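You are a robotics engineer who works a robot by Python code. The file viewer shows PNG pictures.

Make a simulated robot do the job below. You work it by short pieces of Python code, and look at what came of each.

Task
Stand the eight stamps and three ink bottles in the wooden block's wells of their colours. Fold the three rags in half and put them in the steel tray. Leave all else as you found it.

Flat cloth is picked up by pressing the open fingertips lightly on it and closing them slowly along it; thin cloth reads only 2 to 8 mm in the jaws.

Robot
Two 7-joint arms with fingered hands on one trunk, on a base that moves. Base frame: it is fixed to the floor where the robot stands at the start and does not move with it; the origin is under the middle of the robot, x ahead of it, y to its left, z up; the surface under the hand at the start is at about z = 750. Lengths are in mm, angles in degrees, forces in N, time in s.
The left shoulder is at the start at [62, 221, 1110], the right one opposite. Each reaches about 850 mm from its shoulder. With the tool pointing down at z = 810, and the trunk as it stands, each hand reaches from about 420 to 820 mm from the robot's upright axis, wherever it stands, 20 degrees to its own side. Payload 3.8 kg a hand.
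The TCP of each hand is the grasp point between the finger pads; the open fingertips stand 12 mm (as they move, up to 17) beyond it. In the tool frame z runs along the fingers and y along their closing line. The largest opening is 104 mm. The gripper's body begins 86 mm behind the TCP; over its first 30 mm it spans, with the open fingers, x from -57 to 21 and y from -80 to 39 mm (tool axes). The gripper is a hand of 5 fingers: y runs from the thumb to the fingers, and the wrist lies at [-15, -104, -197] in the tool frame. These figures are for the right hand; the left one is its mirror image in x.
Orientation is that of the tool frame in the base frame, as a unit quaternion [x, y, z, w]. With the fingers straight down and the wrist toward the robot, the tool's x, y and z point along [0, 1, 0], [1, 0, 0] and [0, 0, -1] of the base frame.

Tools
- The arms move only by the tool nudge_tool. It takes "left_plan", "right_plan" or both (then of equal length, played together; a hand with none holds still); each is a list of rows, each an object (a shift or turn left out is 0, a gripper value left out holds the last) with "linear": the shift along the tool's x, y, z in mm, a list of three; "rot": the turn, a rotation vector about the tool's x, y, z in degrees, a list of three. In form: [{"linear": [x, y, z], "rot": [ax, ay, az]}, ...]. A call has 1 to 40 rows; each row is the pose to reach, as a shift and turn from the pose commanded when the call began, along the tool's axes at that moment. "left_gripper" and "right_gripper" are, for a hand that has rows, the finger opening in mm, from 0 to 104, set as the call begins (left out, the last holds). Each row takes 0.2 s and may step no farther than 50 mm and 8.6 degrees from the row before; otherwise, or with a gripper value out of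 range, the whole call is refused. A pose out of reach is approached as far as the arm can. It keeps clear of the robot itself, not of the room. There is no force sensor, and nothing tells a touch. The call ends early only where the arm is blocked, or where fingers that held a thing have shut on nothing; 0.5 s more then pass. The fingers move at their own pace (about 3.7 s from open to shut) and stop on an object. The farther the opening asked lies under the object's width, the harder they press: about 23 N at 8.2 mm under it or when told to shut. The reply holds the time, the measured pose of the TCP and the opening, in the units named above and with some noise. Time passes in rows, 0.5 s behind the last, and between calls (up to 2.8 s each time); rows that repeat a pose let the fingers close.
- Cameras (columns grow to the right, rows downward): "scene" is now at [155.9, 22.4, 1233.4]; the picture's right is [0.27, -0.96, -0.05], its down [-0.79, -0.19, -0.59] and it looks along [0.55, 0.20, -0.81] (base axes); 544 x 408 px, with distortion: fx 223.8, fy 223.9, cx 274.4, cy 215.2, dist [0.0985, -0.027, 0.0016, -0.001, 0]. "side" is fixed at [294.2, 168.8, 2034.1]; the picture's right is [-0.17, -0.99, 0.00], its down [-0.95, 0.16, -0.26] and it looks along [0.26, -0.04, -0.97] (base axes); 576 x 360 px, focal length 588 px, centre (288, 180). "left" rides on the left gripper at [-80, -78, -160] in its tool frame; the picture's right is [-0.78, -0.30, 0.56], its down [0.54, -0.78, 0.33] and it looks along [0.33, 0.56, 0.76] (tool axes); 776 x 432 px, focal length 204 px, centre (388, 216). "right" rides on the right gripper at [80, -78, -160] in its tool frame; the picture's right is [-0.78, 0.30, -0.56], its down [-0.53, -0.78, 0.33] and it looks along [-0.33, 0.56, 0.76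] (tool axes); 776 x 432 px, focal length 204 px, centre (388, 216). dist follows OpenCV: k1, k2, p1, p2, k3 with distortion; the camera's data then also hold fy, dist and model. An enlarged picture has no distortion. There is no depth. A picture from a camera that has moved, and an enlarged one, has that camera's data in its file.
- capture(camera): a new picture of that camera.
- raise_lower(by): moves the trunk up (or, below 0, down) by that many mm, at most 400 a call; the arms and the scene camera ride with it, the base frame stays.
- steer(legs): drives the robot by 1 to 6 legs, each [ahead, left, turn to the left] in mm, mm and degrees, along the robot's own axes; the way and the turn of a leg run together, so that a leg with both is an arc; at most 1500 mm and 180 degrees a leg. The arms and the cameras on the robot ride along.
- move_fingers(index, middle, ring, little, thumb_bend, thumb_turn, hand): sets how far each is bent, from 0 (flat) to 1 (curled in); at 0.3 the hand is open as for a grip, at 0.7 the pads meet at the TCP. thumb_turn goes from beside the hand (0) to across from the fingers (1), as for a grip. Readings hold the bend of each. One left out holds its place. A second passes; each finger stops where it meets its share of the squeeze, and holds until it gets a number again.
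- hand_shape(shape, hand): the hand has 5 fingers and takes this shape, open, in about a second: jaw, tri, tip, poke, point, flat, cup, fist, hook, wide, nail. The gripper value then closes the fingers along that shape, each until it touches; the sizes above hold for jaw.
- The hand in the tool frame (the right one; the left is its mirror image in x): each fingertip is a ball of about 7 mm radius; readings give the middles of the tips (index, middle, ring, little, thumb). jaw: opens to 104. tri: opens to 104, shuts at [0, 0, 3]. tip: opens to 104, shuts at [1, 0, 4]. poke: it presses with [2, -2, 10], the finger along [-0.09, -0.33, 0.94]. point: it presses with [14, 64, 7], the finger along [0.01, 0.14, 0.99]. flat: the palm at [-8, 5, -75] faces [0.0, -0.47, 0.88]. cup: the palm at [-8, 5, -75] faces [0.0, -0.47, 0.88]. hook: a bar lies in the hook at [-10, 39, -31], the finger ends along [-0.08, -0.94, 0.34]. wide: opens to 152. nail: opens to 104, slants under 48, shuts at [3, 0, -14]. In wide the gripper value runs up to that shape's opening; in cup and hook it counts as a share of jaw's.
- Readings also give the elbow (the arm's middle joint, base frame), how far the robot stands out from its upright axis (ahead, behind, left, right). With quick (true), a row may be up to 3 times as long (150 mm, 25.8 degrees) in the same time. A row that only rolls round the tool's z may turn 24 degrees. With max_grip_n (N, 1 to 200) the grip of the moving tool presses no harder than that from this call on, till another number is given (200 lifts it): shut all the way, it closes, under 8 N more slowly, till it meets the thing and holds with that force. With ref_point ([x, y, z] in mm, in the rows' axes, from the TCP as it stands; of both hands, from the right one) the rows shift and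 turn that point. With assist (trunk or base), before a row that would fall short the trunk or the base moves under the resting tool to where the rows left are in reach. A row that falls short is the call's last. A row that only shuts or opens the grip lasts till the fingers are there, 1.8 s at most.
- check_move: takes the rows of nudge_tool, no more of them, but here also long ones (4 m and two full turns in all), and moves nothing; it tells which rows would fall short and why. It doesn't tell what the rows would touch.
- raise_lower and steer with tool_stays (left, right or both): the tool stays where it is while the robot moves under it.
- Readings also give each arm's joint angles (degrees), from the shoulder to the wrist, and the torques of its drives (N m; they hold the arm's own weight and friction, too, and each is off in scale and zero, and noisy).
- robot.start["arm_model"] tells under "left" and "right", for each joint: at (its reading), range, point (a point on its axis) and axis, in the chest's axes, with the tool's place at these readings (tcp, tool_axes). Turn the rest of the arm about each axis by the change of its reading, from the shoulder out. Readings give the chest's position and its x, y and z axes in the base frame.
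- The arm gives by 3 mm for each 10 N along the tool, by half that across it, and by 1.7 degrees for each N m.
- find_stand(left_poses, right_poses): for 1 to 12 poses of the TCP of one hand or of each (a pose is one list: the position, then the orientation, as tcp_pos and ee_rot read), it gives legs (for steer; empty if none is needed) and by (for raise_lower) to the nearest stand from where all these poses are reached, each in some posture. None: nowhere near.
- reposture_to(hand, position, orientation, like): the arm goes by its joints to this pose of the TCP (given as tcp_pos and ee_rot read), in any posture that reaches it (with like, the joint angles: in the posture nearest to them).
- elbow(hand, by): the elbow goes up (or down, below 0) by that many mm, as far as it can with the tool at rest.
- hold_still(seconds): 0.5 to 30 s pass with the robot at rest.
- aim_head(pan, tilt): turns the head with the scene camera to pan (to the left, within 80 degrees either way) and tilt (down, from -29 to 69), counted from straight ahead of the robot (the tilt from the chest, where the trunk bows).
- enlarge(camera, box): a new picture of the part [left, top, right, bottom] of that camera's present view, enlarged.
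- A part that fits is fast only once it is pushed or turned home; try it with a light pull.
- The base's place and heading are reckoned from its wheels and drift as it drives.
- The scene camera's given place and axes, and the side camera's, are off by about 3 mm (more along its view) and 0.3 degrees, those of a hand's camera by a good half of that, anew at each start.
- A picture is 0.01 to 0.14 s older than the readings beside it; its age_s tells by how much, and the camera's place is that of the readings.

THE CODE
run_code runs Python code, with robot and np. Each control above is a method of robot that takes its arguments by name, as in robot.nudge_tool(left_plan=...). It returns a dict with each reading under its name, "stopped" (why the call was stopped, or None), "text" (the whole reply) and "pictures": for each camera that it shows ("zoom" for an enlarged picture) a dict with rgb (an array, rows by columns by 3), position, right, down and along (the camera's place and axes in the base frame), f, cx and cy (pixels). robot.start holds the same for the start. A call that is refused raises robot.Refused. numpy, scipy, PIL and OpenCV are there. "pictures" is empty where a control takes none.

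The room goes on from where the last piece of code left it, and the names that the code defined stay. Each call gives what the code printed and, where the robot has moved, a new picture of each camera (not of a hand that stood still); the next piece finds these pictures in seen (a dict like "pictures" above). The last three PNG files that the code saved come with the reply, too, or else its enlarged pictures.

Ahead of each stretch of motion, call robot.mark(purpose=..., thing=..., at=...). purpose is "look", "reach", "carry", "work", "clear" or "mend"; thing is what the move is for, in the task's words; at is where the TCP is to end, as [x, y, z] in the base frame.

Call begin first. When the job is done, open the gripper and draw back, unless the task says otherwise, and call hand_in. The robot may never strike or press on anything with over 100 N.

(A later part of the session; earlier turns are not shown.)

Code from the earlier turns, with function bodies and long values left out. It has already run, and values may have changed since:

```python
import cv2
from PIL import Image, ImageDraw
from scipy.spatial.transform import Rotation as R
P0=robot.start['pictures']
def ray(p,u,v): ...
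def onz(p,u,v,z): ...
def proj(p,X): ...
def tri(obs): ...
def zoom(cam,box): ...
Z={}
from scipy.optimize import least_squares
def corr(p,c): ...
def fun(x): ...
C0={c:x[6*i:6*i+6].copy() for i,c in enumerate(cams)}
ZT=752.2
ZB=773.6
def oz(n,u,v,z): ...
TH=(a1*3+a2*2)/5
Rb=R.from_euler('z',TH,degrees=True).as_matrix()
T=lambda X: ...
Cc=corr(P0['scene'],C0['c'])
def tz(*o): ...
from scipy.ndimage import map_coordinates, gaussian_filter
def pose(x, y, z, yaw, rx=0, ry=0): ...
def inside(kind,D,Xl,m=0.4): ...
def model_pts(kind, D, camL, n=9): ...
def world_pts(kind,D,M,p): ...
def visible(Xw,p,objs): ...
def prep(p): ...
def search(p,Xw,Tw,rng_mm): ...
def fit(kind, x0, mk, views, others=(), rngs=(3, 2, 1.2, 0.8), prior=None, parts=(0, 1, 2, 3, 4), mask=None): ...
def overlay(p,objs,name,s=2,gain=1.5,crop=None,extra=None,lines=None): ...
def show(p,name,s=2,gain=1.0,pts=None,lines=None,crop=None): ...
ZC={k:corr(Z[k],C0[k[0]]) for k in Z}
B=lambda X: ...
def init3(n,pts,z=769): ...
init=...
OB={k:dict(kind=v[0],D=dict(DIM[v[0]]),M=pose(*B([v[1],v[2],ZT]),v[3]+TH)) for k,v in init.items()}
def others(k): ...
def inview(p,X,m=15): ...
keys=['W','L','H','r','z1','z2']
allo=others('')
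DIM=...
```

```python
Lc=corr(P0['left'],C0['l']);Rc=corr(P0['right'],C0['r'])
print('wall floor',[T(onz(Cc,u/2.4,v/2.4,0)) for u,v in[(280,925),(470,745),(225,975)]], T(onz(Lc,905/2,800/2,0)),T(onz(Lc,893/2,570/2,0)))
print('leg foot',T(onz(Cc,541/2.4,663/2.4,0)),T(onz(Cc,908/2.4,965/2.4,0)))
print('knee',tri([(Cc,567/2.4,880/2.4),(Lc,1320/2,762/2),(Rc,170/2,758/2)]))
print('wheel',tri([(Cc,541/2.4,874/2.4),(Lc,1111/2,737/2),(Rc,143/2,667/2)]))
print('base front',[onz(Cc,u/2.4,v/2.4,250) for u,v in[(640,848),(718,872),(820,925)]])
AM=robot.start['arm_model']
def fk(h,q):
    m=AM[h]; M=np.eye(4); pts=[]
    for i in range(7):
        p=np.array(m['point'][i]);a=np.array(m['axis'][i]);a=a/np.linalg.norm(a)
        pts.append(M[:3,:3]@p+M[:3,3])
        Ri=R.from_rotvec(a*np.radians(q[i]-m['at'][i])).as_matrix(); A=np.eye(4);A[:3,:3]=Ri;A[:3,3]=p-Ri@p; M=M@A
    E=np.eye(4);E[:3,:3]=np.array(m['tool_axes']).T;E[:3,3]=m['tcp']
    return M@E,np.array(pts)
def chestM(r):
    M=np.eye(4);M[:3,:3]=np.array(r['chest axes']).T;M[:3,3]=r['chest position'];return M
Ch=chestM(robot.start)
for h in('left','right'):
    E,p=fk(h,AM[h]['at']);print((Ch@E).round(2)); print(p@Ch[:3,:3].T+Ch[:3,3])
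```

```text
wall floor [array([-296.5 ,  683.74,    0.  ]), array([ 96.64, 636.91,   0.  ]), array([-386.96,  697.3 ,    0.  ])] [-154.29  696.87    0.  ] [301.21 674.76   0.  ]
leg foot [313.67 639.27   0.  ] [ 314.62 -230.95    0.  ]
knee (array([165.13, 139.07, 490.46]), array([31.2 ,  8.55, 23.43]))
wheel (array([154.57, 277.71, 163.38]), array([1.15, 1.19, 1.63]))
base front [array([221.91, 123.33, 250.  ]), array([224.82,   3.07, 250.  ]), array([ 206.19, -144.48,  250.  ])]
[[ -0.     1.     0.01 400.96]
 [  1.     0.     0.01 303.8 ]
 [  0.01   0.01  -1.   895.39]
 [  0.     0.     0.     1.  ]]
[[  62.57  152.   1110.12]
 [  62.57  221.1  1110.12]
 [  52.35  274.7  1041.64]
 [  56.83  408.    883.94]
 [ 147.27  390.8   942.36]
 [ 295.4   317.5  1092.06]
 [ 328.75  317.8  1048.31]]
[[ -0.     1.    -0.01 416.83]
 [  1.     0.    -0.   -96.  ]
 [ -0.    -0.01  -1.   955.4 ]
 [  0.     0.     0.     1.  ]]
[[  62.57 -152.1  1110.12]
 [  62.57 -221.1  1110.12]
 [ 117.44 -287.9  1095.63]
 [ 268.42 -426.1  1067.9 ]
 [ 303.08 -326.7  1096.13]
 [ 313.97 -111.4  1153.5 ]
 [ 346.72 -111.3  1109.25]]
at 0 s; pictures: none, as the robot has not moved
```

```python
def toolR(yaw,pitch=0,roll=0):  # base frame; yaw = heading of tool y; pitch>0 tips the fingers forward
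    return (R.from_euler('z',yaw,degrees=True)*R.from_euler('y',-pitch,degrees=True)*R.from_euler('x',roll,degrees=True)).as_matrix()@np.array([[0,1,0],[1,0,0],[0,0,-1.]])
def mkM(p,Rm):
    M=np.eye(4);M[:3,:3]=Rm;M[:3,3]=p;return M
def rod(a,t):
    K=np.array([[0,-a[2],a[1]],[a[2],0,-a[0]],[-a[1],a[0],0]]);return np.eye(3)+np.sin(t)*K+(1-np.cos(t))*K@K
AMn={h:dict(P=np.array(m['point']),A=np.array(m['axis'])/np.linalg.norm(m['axis'],axis=1)[:,None],at=np.array(m['at']),rg=np.array(m['range']),E=mkM(m['tcp'],R.from_matrix(np.array(m['tool_axes']).T).as_matrix())) for h,m in AM.items()}
def fkJ(h,q):
    m=AMn[h];Rm=np.eye(3);t=np.zeros(3);P=[];A=[]
    for i in range(7):
        p=m['P'][i];a=m['A'][i];P.append(Rm@p+t);A.append(Rm@a)
        Ri=rod(a,np.radians(q[i]-m['at'][i]));t=t+Rm@(p-Ri@p);Rm=Rm@Ri
    E=mkM(t,Rm)@m['E'];P=np.array(P);A=np.array(A)
    return E,P,np.r_[np.cross(A,E[:3,3]-P).T,A.T*300]
def ik(h,Mc,q0,n=60,ns=0.0):
    m=AMn[h];q=np.array(q0,float);lo,hi=m['rg'].T;mid=(lo+hi)/2;hw=(hi-lo)/2
    for i in range(n):
        E,P,J=fkJ(h,q);e=np.r_[Mc[:3,3]-E[:3,3],R.from_matrix(Mc[:3,:3]@E[:3,:3].T).as_rotvec()*300]
        free=np.ones(7)
        for _ in range(2):
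            Jf=J*free;Ji=Jf.T@np.linalg.inv(Jf@Jf.T+100*np.eye(6));dq=Ji@e
            if ns and i<n-8: dq+=(np.eye(7)-Ji@Jf)@(-ns*((q-mid)/hw)**5)*free
            free=np.where(((q<=lo)&(dq<0))|((q>=hi)&(dq>0)),0,free)
        dq=np.degrees(dq);dq*=min(1,15/(abs(dq).max()+1e-9));q=np.clip(q+dq,lo,hi)
        if not ns and np.linalg.norm(e)<.2:break
    return q,np.linalg.norm(e),np.minimum(q-lo,hi-q).min(),P
Ch0=Ch.copy();Ch0[:3,3]+=[3.5,2.8,0]
def standM(x,y,hd,dz=0): # table frame
    return pose(x,y,dz,hd)@Ch0
WELL={k:np.array(v,float) for k,v in dict(ink_blue=(732.9,253.7),ink_black=(732.9,173.8),ink_red=(732.9,93.8),blue=(668,278.8),purple=(668,208.9),black=(668,139),white=(668,69),red=(608,278.8),orange=(608,209),yellow=(608,139),green=(608,69.2)).items()}
def test(h,st,p,yaw,pitch=0):
    C=standM(*st);q,e,mg,P=ik(h,np.linalg.inv(C)@mkM(p,toolR(yaw,pitch)),[40,40,-20 if h=='right' else 20,100,30,-60,20],40,0.3)
    return q,e,mg,(P@C[:3,:3].T+C[:3,3])[3]
for st in[(80,150,0),(110,150,0),(80,170,-10)]:
    print(st)
    for nm,p in[('yellow',(777,546,808)),('orange',(653,611,808)),('white',(490,356,808)),('w_inkred',(733,94,815)),('w_white',(668,69,820)),('w_blue',(668,279,820))]:
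        s=''
        for yaw in(-80,-60,-40,-20,0,20,40,60):
            q,e,mg,el=test('left',st,p,yaw); s+=f' {yaw}:'+(f'{mg:.0f}/{q[3]:.0f}' if e<2 else 'X')
        print('  ',nm,s)
```

```text
(80, 150, 0)
   yellow  -80:X -60:X -40:10/12 -20:46/48 0:51/59 20:46/63 40:38/61 60:32/53
   orange  -80:18/25 -60:30/51 -40:41/67 -20:48/80 0:49/88 20:42/93 40:32/94 60:22/90
   white  -80:25/119 -60:17/127 -40:10/134 -20:5/139 0:2/142 20:3/141 40:7/137 60:8/131
   w_inkred  -80:18/27 -60:27/51 -40:29/62 -20:28/66 0:24/63 20:17/55 40:6/36 60:X
   w_white  -80:30/62 -60:33/73 -40:33/80 -20:31/82 0:26/79 20:19/71 40:11/58 60:2/37
   w_blue  -80:38/75 -60:44/87 -40:45/96 -20:40/101 0:31/102 20:19/100 40:11/94 60:6/85
(110, 150, 0)
   yellow  -80:X -60:X -40:42/45 -20:49/61 0:49/70 20:43/74 40:34/73 60:27/66
   orange  -80:21/46 -60:32/62 -40:42/76 -20:49/87 0:49/95 20:42/100 40:31/101 60:20/98
   white  -80:19/125 -60:11/133 -40:4/140 -20:X 0:X 20:X 40:2/142 60:8/136
   w_inkred  -80:27/49 -60:32/64 -40:33/72 -20:31/75 0:26/73 20:20/66 40:12/52 60:0/25
   w_white  -80:34/72 -60:36/82 -40:36/88 -20:33/90 0:25/86 20:14/79 40:6/68 60:2/52
   w_blue  -80:39/85 -60:45/95 -40:41/103 -20:36/108 0:28/110 20:16/107 40:10/101 60:5/93
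(80, 170, -10)
   yellow  -80:X -60:11/13 -40:43/50 -20:49/65 0:49/74 20:42/77 40:33/76 60:26/69
   orange  -80:23/51 -60:34/66 -40:43/79 -20:48/90 0:46/98 20:41/103 40:30/103 60:19/100
   white  -80:17/127 -60:10/134 -40:3/141 -20:X 0:X 20:X 40:1/143 60:7/137
   w_inkred  -80:36/52 -60:40/66 -40:40/74 -20:37/77 0:32/75 20:23/67 40:16/54 60:6/28
   w_white  -80:42/74 -60:44/84 -40:42/89 -20:34/91 0:23/87 20:13/80 40:5/69 60:0/53
   w_blue  -80:40/87 -60:45/97 -40:39/105 -20:34/110 0:28/111 20:15/109 40:11/103 60:7/94
at 0 s; pictures: none, as the robot has not moved
```

```python
def testq(h,C,p,yaw,q0,pitch=0):
    q,e,mg,P=ik(h,np.linalg.inv(C)@mkM(p,toolR(yaw,pitch)),q0,60,0.3)
    return q,e,mg,(P@C[:3,:3].T+C[:3,3])[3]
qR=robot.start['right_joint angles']
for nm,p in[('red',(313,51,808)),('red_up',(313,51,880)),('purple',(446,51,808)),('w_red',(608,279,820)),('w_purple',(668,209,820))]:
    s=''
    for yaw in(-40,-20,0,20,40,60,80,100,120):
        q,e,mg,el=testq('right',Ch,B(p),yaw+TH,qR); s+=f' {yaw}:'+(f'{mg:.0f}/{q[3]:.0f}/{q[5]:.0f}' if e<2 else 'X')
    print('  ',nm,s)
import inspect
print([a for a in dir(robot) if not a.startswith('_')])
```

```text
red  -40:X -20:7/137/-105 0:0/144/-106 20:X 40:X 60:X 80:X 100:4/140/-53 120:11/133/-60
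   red_up  -40:X -20:4/140/-95 0:X 20:X 40:X 60:X 80:X 100:0/144/-60 120:7/137/-65
   purple  -40:11/117/-104 -20:13/124/-102 0:14/130/-96 20:11/133/-84 40:11/133/-68 60:14/130/-56 80:20/124/-51 100:28/116/-57 120:37/107/-69
   w_red  -40:X -20:8/31/-84 0:21/52/-79 20:28/61/-70 40:33/63/-60 60:34/58/-55 80:29/46/-58 100:X 120:X
   w_purple  -40:X -20:22/42/-83 0:32/56/-75 20:38/62/-66 40:41/62/-58 60:40/54/-55 80:33/38/-61 100:X 120:X
['Refused', 'start']
at 0 s; pictures: none, as the robot has not moved
```

```python
# block model, table frame
BP=dict(x0=564.3,x1=762.8,y0=29.5,y1=318.6,xs=608.0,dx=60.0,ys=69.1,dy=69.9,xi=732.9,yi=93.8,dyi=80,ww=47.2,wd=30.6,iw=37.2,gap=1.5,lh=14,lw=47.2,liw=38)
order={'green':(0,0),'yellow':(0,1),'orange':(0,2),'red':(0,3),'white':(1,0),'black':(1,1),'purple':(1,2),'blue':(1,3),'ink_red':(2,0),'ink_black':(2,1),'ink_blue':(2,2)}
def wellc(k,b):
    i,j=order[k]
    return np.array([b['xs']+i*b['dx'],b['ys']+j*b['dy']]) if i<2 else np.array([b['xi'],b['yi']+j*b['dyi']])
def block_pts(b):
    P=[];Tn=[]
    def seg(A,Bb,n):
        A=np.array(A,float);Bb=np.array(Bb,float)
        for s in np.linspace(.15,.85,n): P.append([*(A+(Bb-A)*s),ZB]);Tn.append([*((Bb-A)/np.linalg.norm(Bb-A)),0])
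    seg((b['x1'],b['y0']),(b['x1'],b['y1']),14)
    for k in order:
        c=wellc(k,b);ink=k.startswith('ink');w=b['iw'] if ink else b['ww'];d=b['iw'] if ink else b['wd'];lw=b['liw'] if ink else b['lw']
        seg(c+[d/2,-w/2],c+[d/2,w/2],5);seg(c+[-d/2,-w/2],c+[d/2,-w/2],4);seg(c+[-d/2,w/2],c+[d/2,w/2],4)
        x1=c[0]-d/2-b['gap'];x0=x1-b['lh']
        seg((x0,c[1]-lw/2),(x0,c[1]+lw/2),7);seg((x0,c[1]-lw/2),(x1,c[1]-lw/2),3);seg((x0,c[1]+lw/2),(x1,c[1]+lw/2),3)
    return np.array(P)@Rb.T,np.array(Tn)@Rb.T
def rect(p,x0,x1,y0,y1,z,s=3):
    gx,gy=np.meshgrid(np.arange(x1,x0,-1/s),np.arange(y1,y0,-1/s),indexing='ij')
    X=np.stack([gx,gy,np.full_like(gx,z)],-1).reshape(-1,3)@Rb.T
    uv=(proj(p,X)-.5).reshape(*gx.shape,2).astype(np.float32)
    return cv2.remap(p['rgb'],uv[...,0],uv[...,1],cv2.INTER_CUBIC)
bk=list(BP);vs=['s_blk','c_blk','r_blk','l_blk']
x=np.r_[[BP[k] for k in bk],np.zeros(24)]
for rg in(1.5,1,.7):
    b=dict(zip(bk,x));Xw,Tw=block_pts(b)
    obs=[search(corr(ZC[n],x[len(bk)+6*i:][:6]),Xw,Tw,rg) for i,n in enumerate(vs)]
    def f(x):
        Xw,_=block_pts(dict(zip(bk,x)));r=[]
        for i,n in enumerate(vs):
            c=x[len(bk)+6*i:][:6];q,nr,ok,w,sc=obs[i]
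            r.append((((proj(corr(ZC[n],c),Xw)-q)*nr).sum(1)*w/sc)[ok]);r.append(c/np.array([1,1,1,.1,.1,.1])*(.3 if i else 30))
        r.append((x[:len(bk)]-[BP[k] for k in bk])*.05)
        return np.concatenate(r)
    so=least_squares(f,x,loss='cauchy',f_scale=.25);x=so.x
print({k:round(v,2) for k,v in zip(bk,x)},x[len(bk):].reshape(4,6),np.median(abs(so.fun)))
BP=dict(zip(bk,x));BX,BT=block_pts(BP)
WELL={k:wellc(k,BP) for k in order}
show(ZC['s_blk'],'a.png',2,1.4,pts=BX);show(ZC['c_blk'],'b.png',2,1.4,pts=BX)
Z['l_w']=zoom('left',[470,20,600,90]);ZC['l_w']=corr(Z['l_w'],C0['l']);show(ZC['l_w'],'c.png',2,1.8,pts=BX)
```

```text
{'x0': np.float64(564.3), 'x1': np.float64(762.97), 'y0': np.float64(29.53), 'y1': np.float64(318.63), 'xs': np.float64(607.14), 'dx': np.float64(59.91), 'ys': np.float64(68.96), 'dy': np.float64(70.01), 'xi': np.float64(732.02), 'yi': np.float64(93.91), 'dyi': np.float64(79.99), 'ww': np.float64(47.35), 'wd': np.float64(31.24), 'iw': np.float64(37.3), 'gap': np.float64(1.14), 'lh': np.float64(13.59), 'lw': np.float64(46.91), 'liw': np.float64(36.85)} [[ 0.   -0.    0.   -0.   -0.    0.  ]
 [-1.29  0.13 -1.   -0.08 -0.09  0.07]
 [-0.23 -0.07 -0.23 -0.02  0.03  0.05]
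 [-1.32  1.58 -0.23 -0.12 -0.02 -0.06]] 0.03997615258883563
at 0 s; pictures: a.png, b.png, c.png
```

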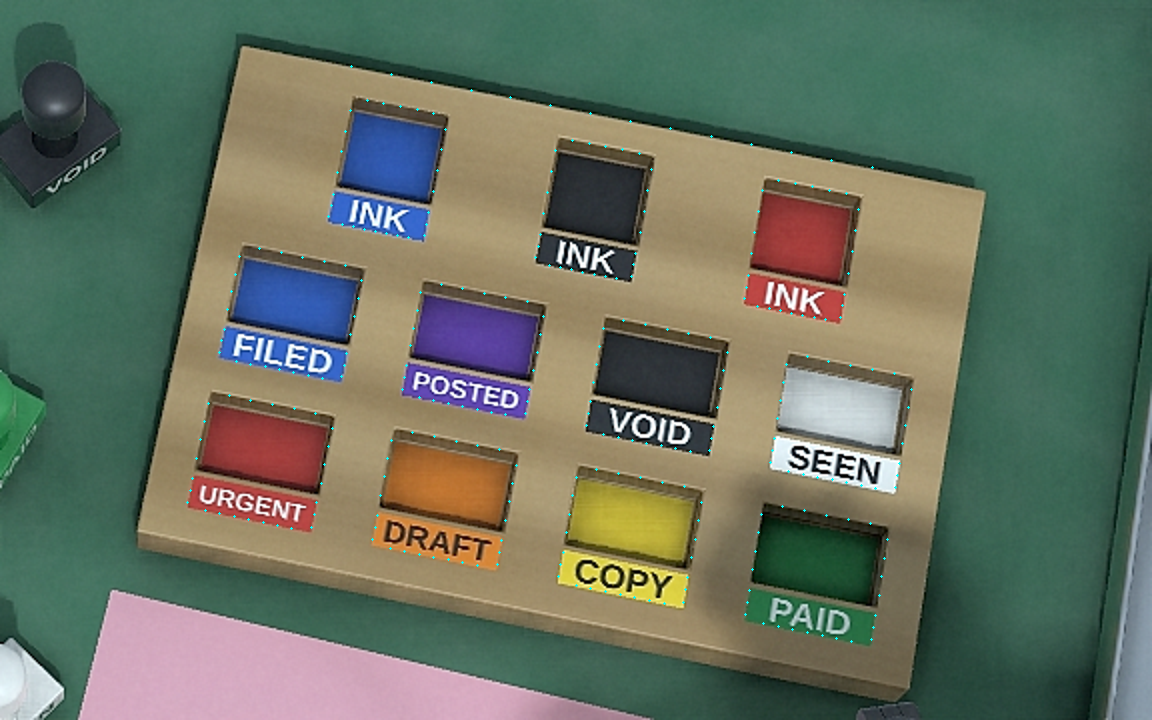

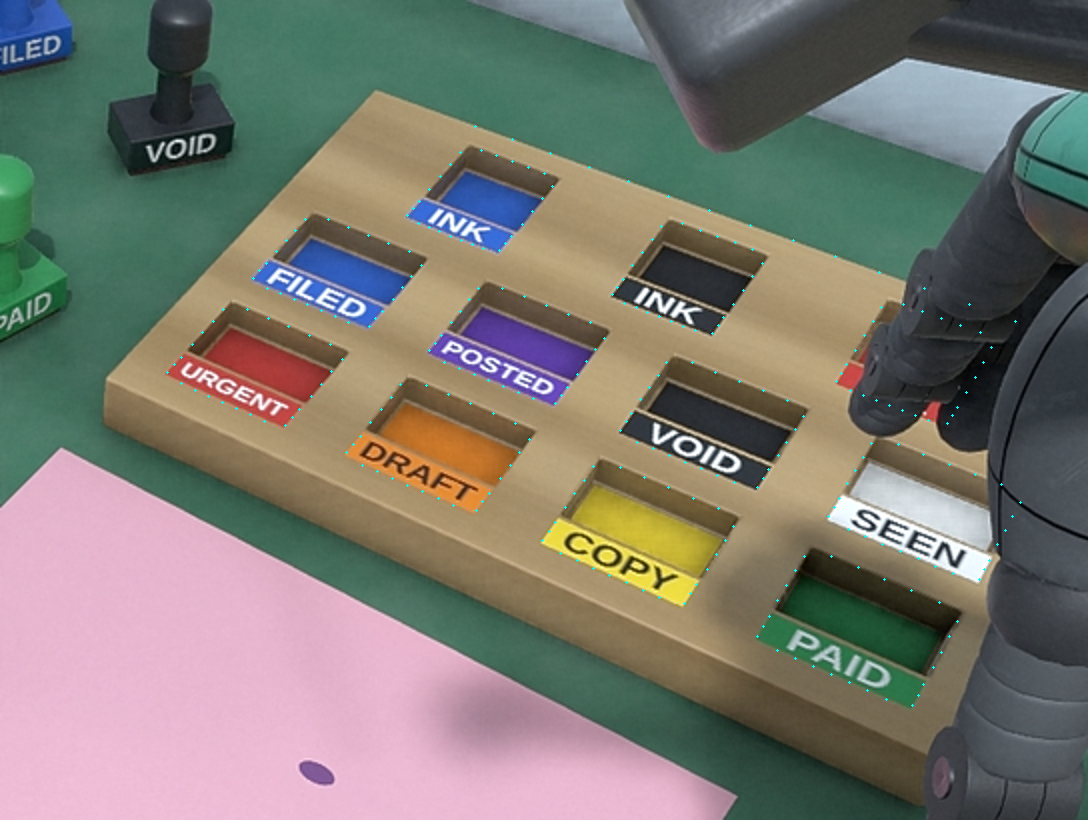

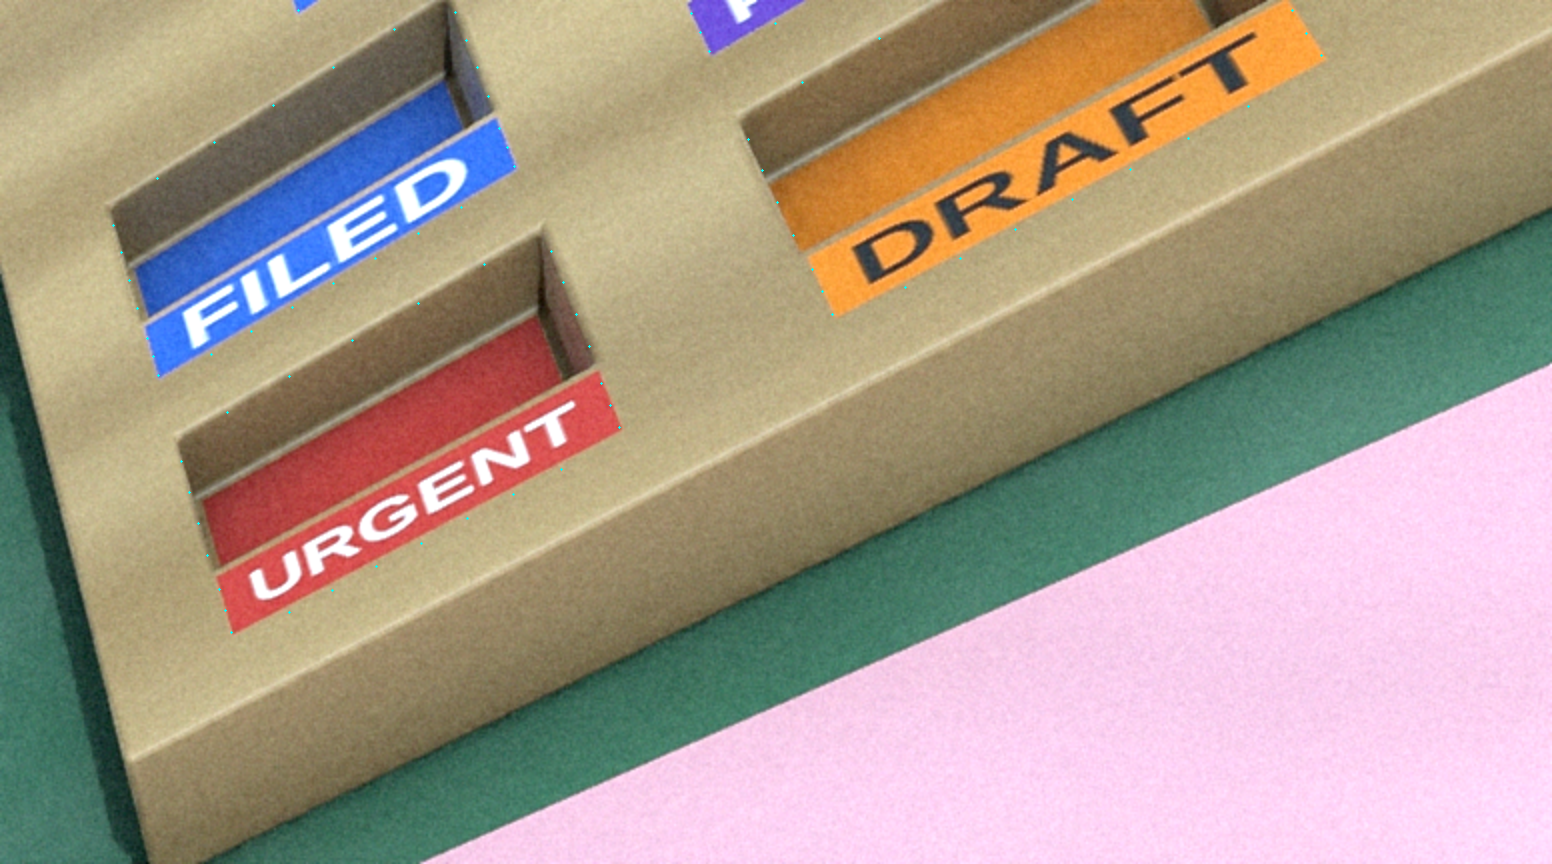

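```python
o,d=ray(ZC['l_w'],541/2,304/2); top=oz('l_w',542,235,ZB); t=((top-o)[:2]@d[:2])/(d[:2]@d[:2]); print('floor z',(o+d*t)[2])
last=dict(robot.start)
def told(h,r=None):
    r=r or last; return mkM(r[h+'_tcp_pos'],R.from_quat(r[h+'_ee_rot']).as_matrix())
cmd={h:told(h) for h in('left','right')}
G=np.eye(4)                      # world -> told (base drift)
off={'left':np.array([5.4,6.5,2.3]),'right':np.array([-0.5,1.5,-3.5])}
dR={h:np.eye(3) for h in off}
def W2T(h,M):
    Q=G@M; return mkM(Q[:3,3]+off[h],Q[:3,:3]@dR[h])
def T2W(h,M):
    return np.linalg.inv(G)@mkM(M[:3,3]-off[h],M[:3,:3]@dR[h].T)
def TP(x,y,z,yaw,pitch=0,roll=0): return mkM(B([x,y,z]),toolR(yaw+TH,pitch,roll))
def desc(M):
    Rt=Rb.T@M[:3,:3]; return np.r_[T(M[:3,3]),np.degrees(np.arctan2(Rt[1,1],Rt[0,1])),np.degrees(np.arcsin(Rt[:2,2]))].round(1)
def dense(Ms,blend=40):
    R0=Ms[0][:3,:3]; V=[]; acc=np.zeros(3)
    for i,M in enumerate(Ms):
        if i: acc=acc+R.from_matrix(M[:3,:3]@Ms[i-1][:3,:3].T).as_rotvec()
        V.append(np.r_[M[:3,3],np.degrees(acc)*2])
    V=np.array(V); Ls=np.linalg.norm(np.diff(V,axis=0),axis=1)+1e-6; S=np.r_[0,np.cumsum(Ls)]
    from scipy.spatial.transform import Slerp
    sl=Slerp(S,R.from_matrix([M[:3,:3] for M in Ms]))
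    at=lambda s:(np.array([np.interp(s,S,V[:,k]) for k in range(3)]),sl(np.clip(s,0,S[-1])))
    bl=np.broadcast_to(blend,(len(Ms),)) if np.ndim(blend)==0 else np.r_[0,blend,0]
    bs=[0]+[min(bl[i],Ls[i-1]*(.9 if i==1 else .5),Ls[i]*(.9 if i==len(Ms)-2 else .5)) for i in range(1,len(Ms)-1)]+[0]
    ss=np.unique(np.r_[np.linspace(0,S[-1],300),S]);P=[];Q=[]
    for s in ss:
        p,q=at(s)
        for i in range(1,len(Ms)-1):
            if abs(s-S[i])<bs[i]:
                u=(s-S[i]+bs[i])/(2*bs[i]);(pa,qa),(pb,qb),(pc,qc)=at(S[i]-bs[i]),at(S[i]),at(S[i]+bs[i])
                p=(1-u)**2*pa+2*u*(1-u)*pb+u*u*pc
                q=R.from_rotvec((1-u)**2*(qa*qb.inv()).as_rotvec()+u*u*(qc*qb.inv()).as_rotvec())*qb
        P.append(p);Q.append(q.as_quat())
    return np.array(P),R.from_quat(Q)
def timed(Ms,v=42,w=7.8,blend=40,n=None,ramp=2.5):
    from scipy.spatial.transform import Slerp
    P,Q=dense(Ms,blend)
    ds=np.maximum(np.linalg.norm(np.diff(P,axis=0),axis=1)/v,np.degrees((Q[1:]*Q[:-1].inv()).magnitude())/w)+1e-7
    S=np.r_[0,np.cumsum(ds)]
    if n is None: n=max(2,int(np.ceil(S[-1]+ramp*min(1,np.sqrt(S[-1]/ramp)))))
    t=np.linspace(0,n,n*20+1); a=min(ramp,n/2); vel=np.clip(np.minimum(t,n-t)/a,0,1); s=np.r_[0,np.cumsum((vel[1:]+vel[:-1])/2)]; s=np.clip(s[20::20]/s[-1]*S[-1],0,S[-1])
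    Qs=Slerp(S,Q)(s).as_matrix()
    return [mkM([np.interp(x,S,P[:,k]) for k in range(3)],q) for x,q in zip(s,Qs)]
def rows(h,seq):
    I=np.linalg.inv(cmd[h]);out=[]
    for M in seq:
        A=I@M; out.append({'linear':[round(float(a),2) for a in A[:3,3]],'rot':[round(float(a),3) for a in np.degrees(R.from_matrix(A[:3,:3]).as_rotvec())]})
    return out
def status(h):
    return f"{h} world {desc(T2W(h,told(h)))} grip {last[h+'_grip_width']} err {(told(h)[:3,3]-cmd[h][:3,3]).round(1)} {np.degrees(R.from_matrix(told(h)[:3,:3]@cmd[h][:3,:3].T).as_rotvec()).round(1)} q {np.round(last[h+'_joint angles']).astype(int).tolist()} elbow {T(last[h+'_elbow']).round()}"
def play(seqs,grips={},free=True,**kw):
    global last
    a={h+'_plan':rows(h,s) for h,s in seqs.items()}; a.update({h+'_gripper':g for h,g in grips.items()})
    r=robot.nudge_tool(**a,**kw); last=r
    for h,s in seqs.items(): cmd[h]=s[-1]
    print('t',r['clock'],'n',len(s),'stopped',r['stopped'])
    for h in seqs:
        print(status(h))
        if r['stopped']: cmd[h]=told(h)
    if r['stopped']: print(r['text'][:700])
    return r
def plan(h,Ws,**kw): return timed([cmd[h]]+[W2T(h,M) for M in Ws],**kw)
def go(h,Ws,grip=None,free=True,max_grip_n=None,**kw):
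    return play({h:plan(h,Ws,**kw)},{} if grip is None else {h:grip},free,**({} if max_grip_n is None else {'max_grip_n':max_grip_n}))
def chk(h,Ws):
    r=robot.check_move(**{h+'_plan':rows(h,[W2T(h,M) for M in Ws])}); print(r['text'][:600])
chk('right',[TP(446,51,860,-15),TP(446,51,812,-15),TP(446,51,860,-15),TP(668,209,860,66),TP(668,209,820,66),TP(668,209,880,66),TP(313,51,870,-25),TP(313,51,812,-25)])
```

```text
floor z 764.1828603056947
every row is in reach
right fingertips at the last pose, as now bent (base frame): [[354.0, -103.0, 806.0], [342.0, -116.0, 805.0], [330.0, -127.0, 809.0], [318.0, -136.0, 828.0], [269.0, -23.0, 807.0]]
at 0 s; pictures: scene, side
```

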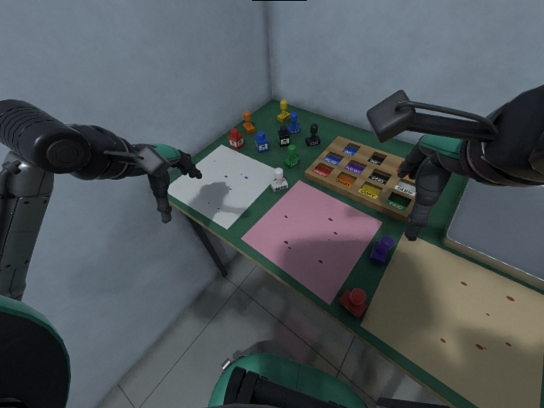

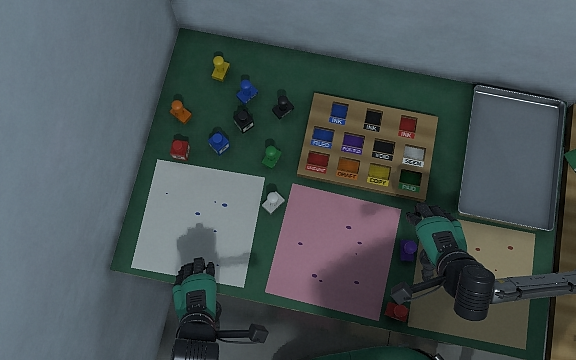

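```python
GC={'right':np.array([-2.5,0,0]),'left':np.array([2.5,0,0])}   # knob axis in the tool frame
def over(h,xy,z,yaw):
    M=TP(xy[0],xy[1],z,yaw); M[:3,3]-=M[:3,:3]@GC[h]; return M
def oxy(k): return T(OB[k]['M'][:3,3])[:2]
def mark(p,thing,M): robot.mark(purpose=p,thing=thing,at=[round(float(a),1) for a in M[:3,3]])
mark('reach','purple stamp',over('right',oxy('purple'),812,-15))
r=go('right',[over('right',oxy('purple'),845,-15)],grip=46)
print(r['right_fingertips'],r['chest position'])
```

```text
t 2.2 n 8 stopped None
right world [446.6  53.3 845.3 -15.   -0.1  -0.1] grip 45.6 err [-0.2  0.1  0.3] [-0.1  0.1 -0. ] q [84, 40, -88, 127, 42, -110, 117] elbow [ 415. -254. 1042.]
[[6.0, 28.9, 4.4], [-11.5, 30.7, 4.2], [-26.7, 31.4, -0.8], [-41.4, 31.9, -11.3], [-0.1, -31.4, 3.0]] [23.5, 0.0, 1117.4]
at 2 s; pictures: scene, right, side
```

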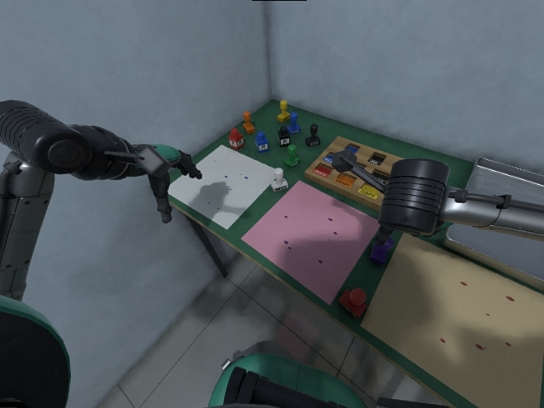

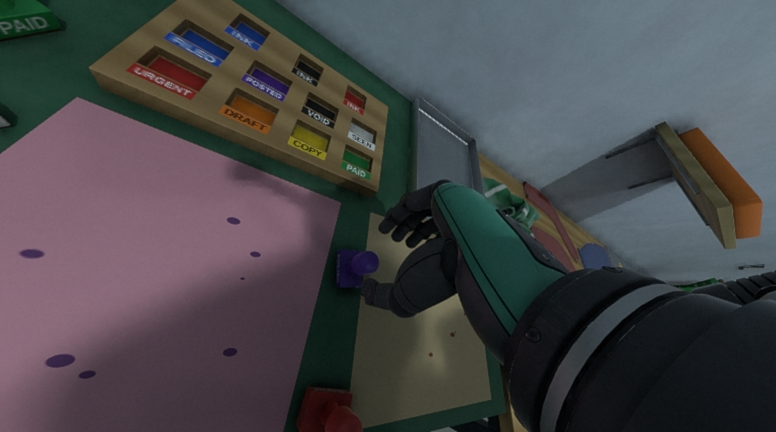

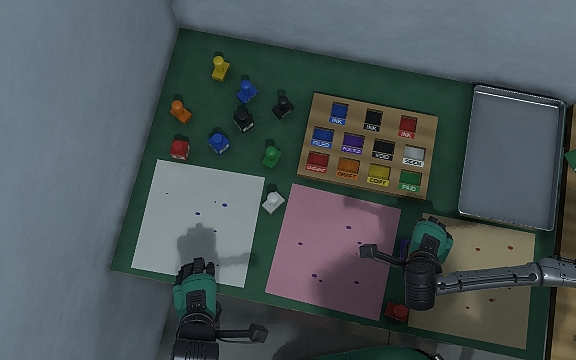

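```python
def hand_caps(h,Mw,r=None):
    r=r or last; sx=np.array([1 if h=='right' else -1,1,1]); tips=np.array(r[h+'_fingertips']); C=[]
    for i in range(4):
        t=tips[i]; pip=np.array([t[0],max(t[1],25)*.6+32,-30-6*(i==3)]); mcp=np.array([t[0]-3*sx[0],38,-75])
        C+=[(t,pip,13),(pip,mcp,16)]
    t=tips[4]; ip=np.array([0,t[1]*.7-14,-35]); C+=[(t,ip,14),(ip,np.array([0,-30,-80.]),23)]
    C+=[(np.array([-15,22,-85.])*sx,np.array([-15,-30,-125.])*sx,42),(np.array([-15,-30,-125.])*sx,np.array([-15,-104,-197.])*sx,50)]
    cam=[(np.array([88,-85,-168.])*sx,np.array([88,-85,-168.])*sx,28),(np.array([88,-85,-168.])*sx,np.array([0,-60,-150.])*sx,18)]
    W=lambda L:[(Mw[:3,:3]@a+Mw[:3,3],Mw[:3,:3]@b+Mw[:3,3],q) for a,b,q in L]
    C=W(C); el=(np.linalg.inv(G)@np.r_[r[h+'_elbow'],1])[:3]; C.append((C[-1][1],el,50))
    return C,W(cam)
def clear_of(Xw,p,caps):
    o=np.array(p['position']); d=Xw-o; L=np.linalg.norm(d,axis=1); d=d/L[:,None]; v=np.ones(len(Xw),bool)
    for a,b,q in caps:
        for s in np.linspace(0,1,max(2,int(np.linalg.norm(b-a)/q*2.5)+1)):
            c=a+(b-a)*s-o; t=np.clip(d@c,0,L); v&=~((np.linalg.norm(c-d*t[:,None],axis=1)<q)&(t>30))
    return v
def caps_for(cam):
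    out=[]
    for h in('left','right'):
        C,K=hand_caps(h,T2W(h,told(h))); out+=C+([] if cam==h else K)
    return out
def xf(p,M):
    q={k:v for k,v in p.items()}; q['position']=M[:3,:3]@p['position']+M[:3,3]
    for a in('right','down','along'): q[a]=M[:3,:3]@p[a]
    return q
HELD={}
def objs(skip=()): return [(o['kind'],o['D'],o['M']) for n,o in OB.items() if n not in skip]
def calib(ps,cam,use=(),rngs=(6,3,1.5,.8),prior=(5,.5),block=True):
    caps=caps_for(cam); c=np.zeros(6); allo=objs()
    for p in ps: prep(p)
    for rg in rngs:
        obs=[]
        for p in ps:
            q=corr(p,c); Xs=[BX] if block else []; Ts=[BT] if block else []
            for k in use:
                a,b,_=world_pts(OB[k]['kind'],OB[k]['D'],OB[k]['M'],q); Xs.append(a);Ts.append(b)
            Xw=np.concatenate(Xs);Tw=np.concatenate(Ts); uv=proj(q,Xw);H,W=p['rgb'].shape[:2]
            v=(uv[:,0]>4)&(uv[:,0]<W-4)&(uv[:,1]>4)&(uv[:,1]<H-4)&((Xw-q['position'])@q['along']>50)
            Xw=Xw[v];Tw=Tw[v]
            if len(Xw)<4: continue
            v=visible(Xw,q,allo)&clear_of(Xw,q,caps); Xw=Xw[v];Tw=Tw[v]
            if len(Xw)<4: continue
            if rg==rngs[0] and rg>3:
                pass
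            e,nr,ok,w,sc=search(q,Xw,Tw,rg); obs.append((p,Xw[ok],e[ok],nr[ok],w[ok],sc))
        f=lambda c:np.concatenate([((proj(corr(p,c),X)-e)*nr).sum(1)*w/sc for p,X,e,nr,w,sc in obs]+[c[:3]/prior[0]*.3,c[3:]/prior[1]*.3])
        so=least_squares(f,c,loss='cauchy',f_scale=max(rg/5,.2));c=so.x
    return c,round(float(np.median(abs(so.fun))),2),[len(o[1]) for o in obs]
def coarse(p,cam,use=(),block=True,rng=12):
    # image-plane search for the best shift of the model's edges
    g=prep(p); Xs=[BX] if block else []; Ts=[BT] if block else []
    for k in use:
        a,b,_=world_pts(OB[k]['kind'],OB[k]['D'],OB[k]['M'],p); Xs.append(a);Ts.append(b)
    Xw=np.concatenate(Xs);Tw=np.concatenate(Ts); v=visible(Xw,p,objs())&clear_of(Xw,p,caps_for(cam)); Xw=Xw[v];Tw=Tw[v]
    gs=np.stack([gaussian_filter(x,1.0) for x in g]); gy,gx=np.gradient(gs,axis=(1,2))
    uv=proj(p,Xw);t=proj(p,Xw+Tw*.5)-uv;t/=np.linalg.norm(t,axis=1)[:,None];best=(0,None);H,W=g.shape[1:]
    for dx in np.arange(-rng,rng+.1,.75):
        for dy in np.arange(-rng,rng+.1,.75):
            u=np.floor(proj(p,Xw-[dx,dy,0])).astype(int);ok=(u[:,0]>0)&(u[:,0]<W)&(u[:,1]>0)&(u[:,1]<H);u=u[ok]
            s=np.minimum(np.linalg.norm(-gx[:,u[:,1],u[:,0]]*t[ok,1]+gy[:,u[:,1],u[:,0]]*t[ok,0],axis=0),.03).sum()
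            if s>best[0]:best=(s,np.array([dx,dy,0]))
    return best[1]
def cam0(cam):   # told -> world guess for a camera
    if cam in off: return T2W(cam,told(cam))@np.linalg.inv(told(cam))
    return CM[cam]@np.linalg.inv(G) if cam=='scene' else CM[cam]
def c2M(p,c):
    Rm=R.from_rotvec(np.radians(c[3:])).as_matrix(); return mkM(p['position']+c[:3]-Rm@p['position'],Rm)
CM={'side':c2M(P0['side'],C0['s']),'scene':c2M(P0['scene'],C0['c'])}
def zoom_at(cam,X,pad=12,full=None):
    p=xf(full or robot.capture(camera=cam)['pictures'][cam],cam0(cam)); uv=proj(p,X);H,W=p['rgb'].shape[:2]
    lo=np.maximum(uv.min(0)-pad,0);hi=np.minimum(uv.max(0)+pad,[W,H])
    if (hi-lo).min()<15: return None
    return zoom(cam,[lo[0],lo[1],hi[0],hi[1]])
def box_of(k,M=None):
    M=OB[k]['M'] if M is None else M
    return np.array([[a,b,c] for a in(-22,22) for b in(-26,26) for c in(0,70)])@M[:3,:3].T+M[:3,3]
def hand_fix(h,use,near=None,block=True,do_coarse=True,prior=(5,.5),apply=True):
    full=robot.capture(camera=h)['pictures'][h]; A=cam0(h)
    raw=[zoom_at(h,near if near is not None else np.concatenate([box_of(k) for k in use]),full=full)]
    if block:
        zb=zoom_at(h,BX,full=full)
        if zb is not None: raw.append(zb)
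    ps=[xf(p,A) for p in raw]
    if do_coarse:
        A=mkM(coarse(ps[0],h,use,block),np.eye(3))@A; ps=[xf(p,A) for p in raw]
    c,e,n=calib(ps,h,use,rngs=(3,1.5,.8),prior=prior,block=block); A=c2M(ps[0],c)@A
    V=A@told(h); old=T2W(h,told(h))
    print(h,'visual tool',desc(V),'change',T(V[:3,3]-old[:3,3]).round(1),'res',e,n)
    if apply:
        Q=G@V; off[h]=told(h)[:3,3]-Q[:3,3]; dR[h]=Q[:3,:3].T@told(h)[:3,:3]
    return [xf(p,A) for p in raw],V
ps,V=hand_fix('right',['purple'])
tips=np.array(last['right_fingertips'])@V[:3,:3].T+V[:3,3]
def circ(p,c,r):
    d=c-p['position'];d/=np.linalg.norm(d);a=np.cross(d,[0,0,1.]);a/=np.linalg.norm(a);b=np.cross(d,a)
    return np.array([c+r*(np.cos(t)*a+np.sin(t)*b) for t in np.linspace(0,2*np.pi,30)])
zz=xf(zoom('right',[325,195,455,320]),cam0('right'))
overlay(zz,objs(),'a.png',gain=2.5,lines=[circ(zz,t,7) for t in tips]);overlay(ps[1],objs(),'b.png',extra=BX)
print(off,np.degrees(R.from_matrix(dR['right']).as_rotvec()))
```

```text
right visual tool [447.8  51.7 845.1 -15.2   0.3  -0. ] change [ 1.2 -1.6 -0.2] res 0.12 [59, 297]
{'left': array([5.4, 6.5, 2.3]), 'right': array([-1.02,  3.41, -3.29])} [ 0.36 -0.16 -0.21]
at 2 s; pictures: a.png, b.png
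```

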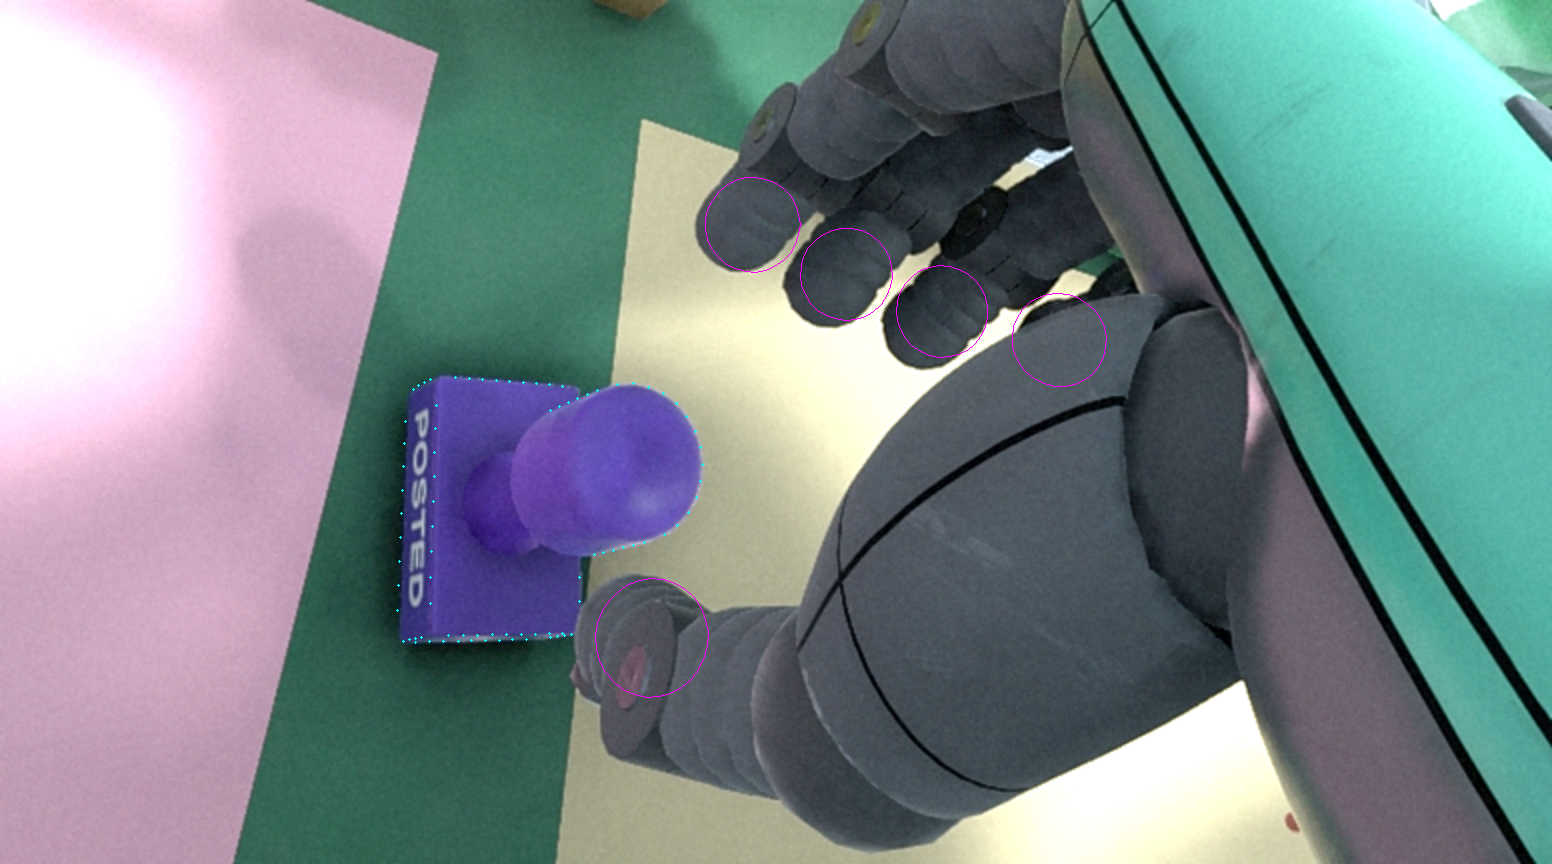

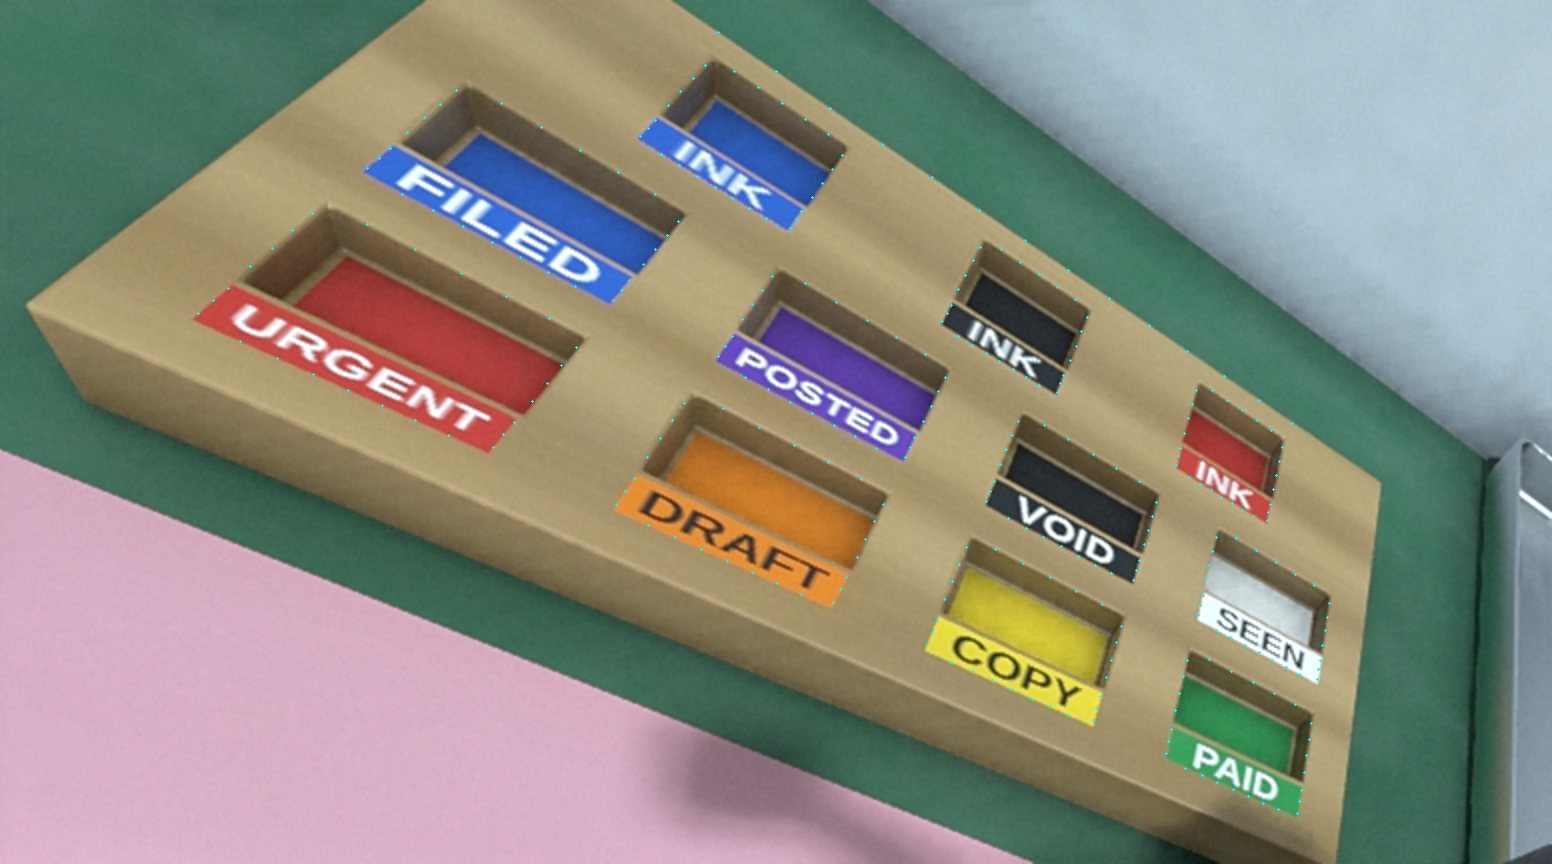

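```python
GC['right']=np.array([-1.8,-0.3,0])
Mg=over('right',oxy('purple'),809.5,-15)
r=go('right',[over('right',oxy('purple'),830,-15),Mg],blend=8,v=22,ramp=1.5)
r=play({'right':[cmd['right']]},{'right':0},max_grip_n=12)
print(r['right_fingertips'],r['right_bend'])
zz=xf(zoom('right',[335,205,445,310]),cam0('right'))
overlay(zz,objs(),'a.png',gain=2.5)
```

```text
t 3.5 n 4 stopped None
right world [447.3  52.2 809.8 -15.2   0.1   0.1] grip 45.6 err [ 0.2 -0.4  0.3] [ 0.1 -0.2 -0.2] q [80, 40, -90, 125, 38, -107, 118] elbow [ 411. -254. 1026.]
t 5.4 n 1 stopped None
right world [447.2  52.3 809.3 -15.2   0.2   0.1] grip 16.7 err [ 0.2 -0.3 -0.2] [-0.  -0.2 -0.2] q [80, 40, -91, 125, 37, -107, 118] elbow [ 411. -254. 1026.]
[[5.8, 13.3, 4.4], [-10.4, 15.1, 4.3], [-27.3, 7.9, 0.9], [-43.2, 9.6, -12.1], [0.2, -17.4, 2.7]] [0.65, 0.64, 0.69, 0.69, 0.62, 1.0]
at 5 s; pictures: scene, right, side, a.png
```

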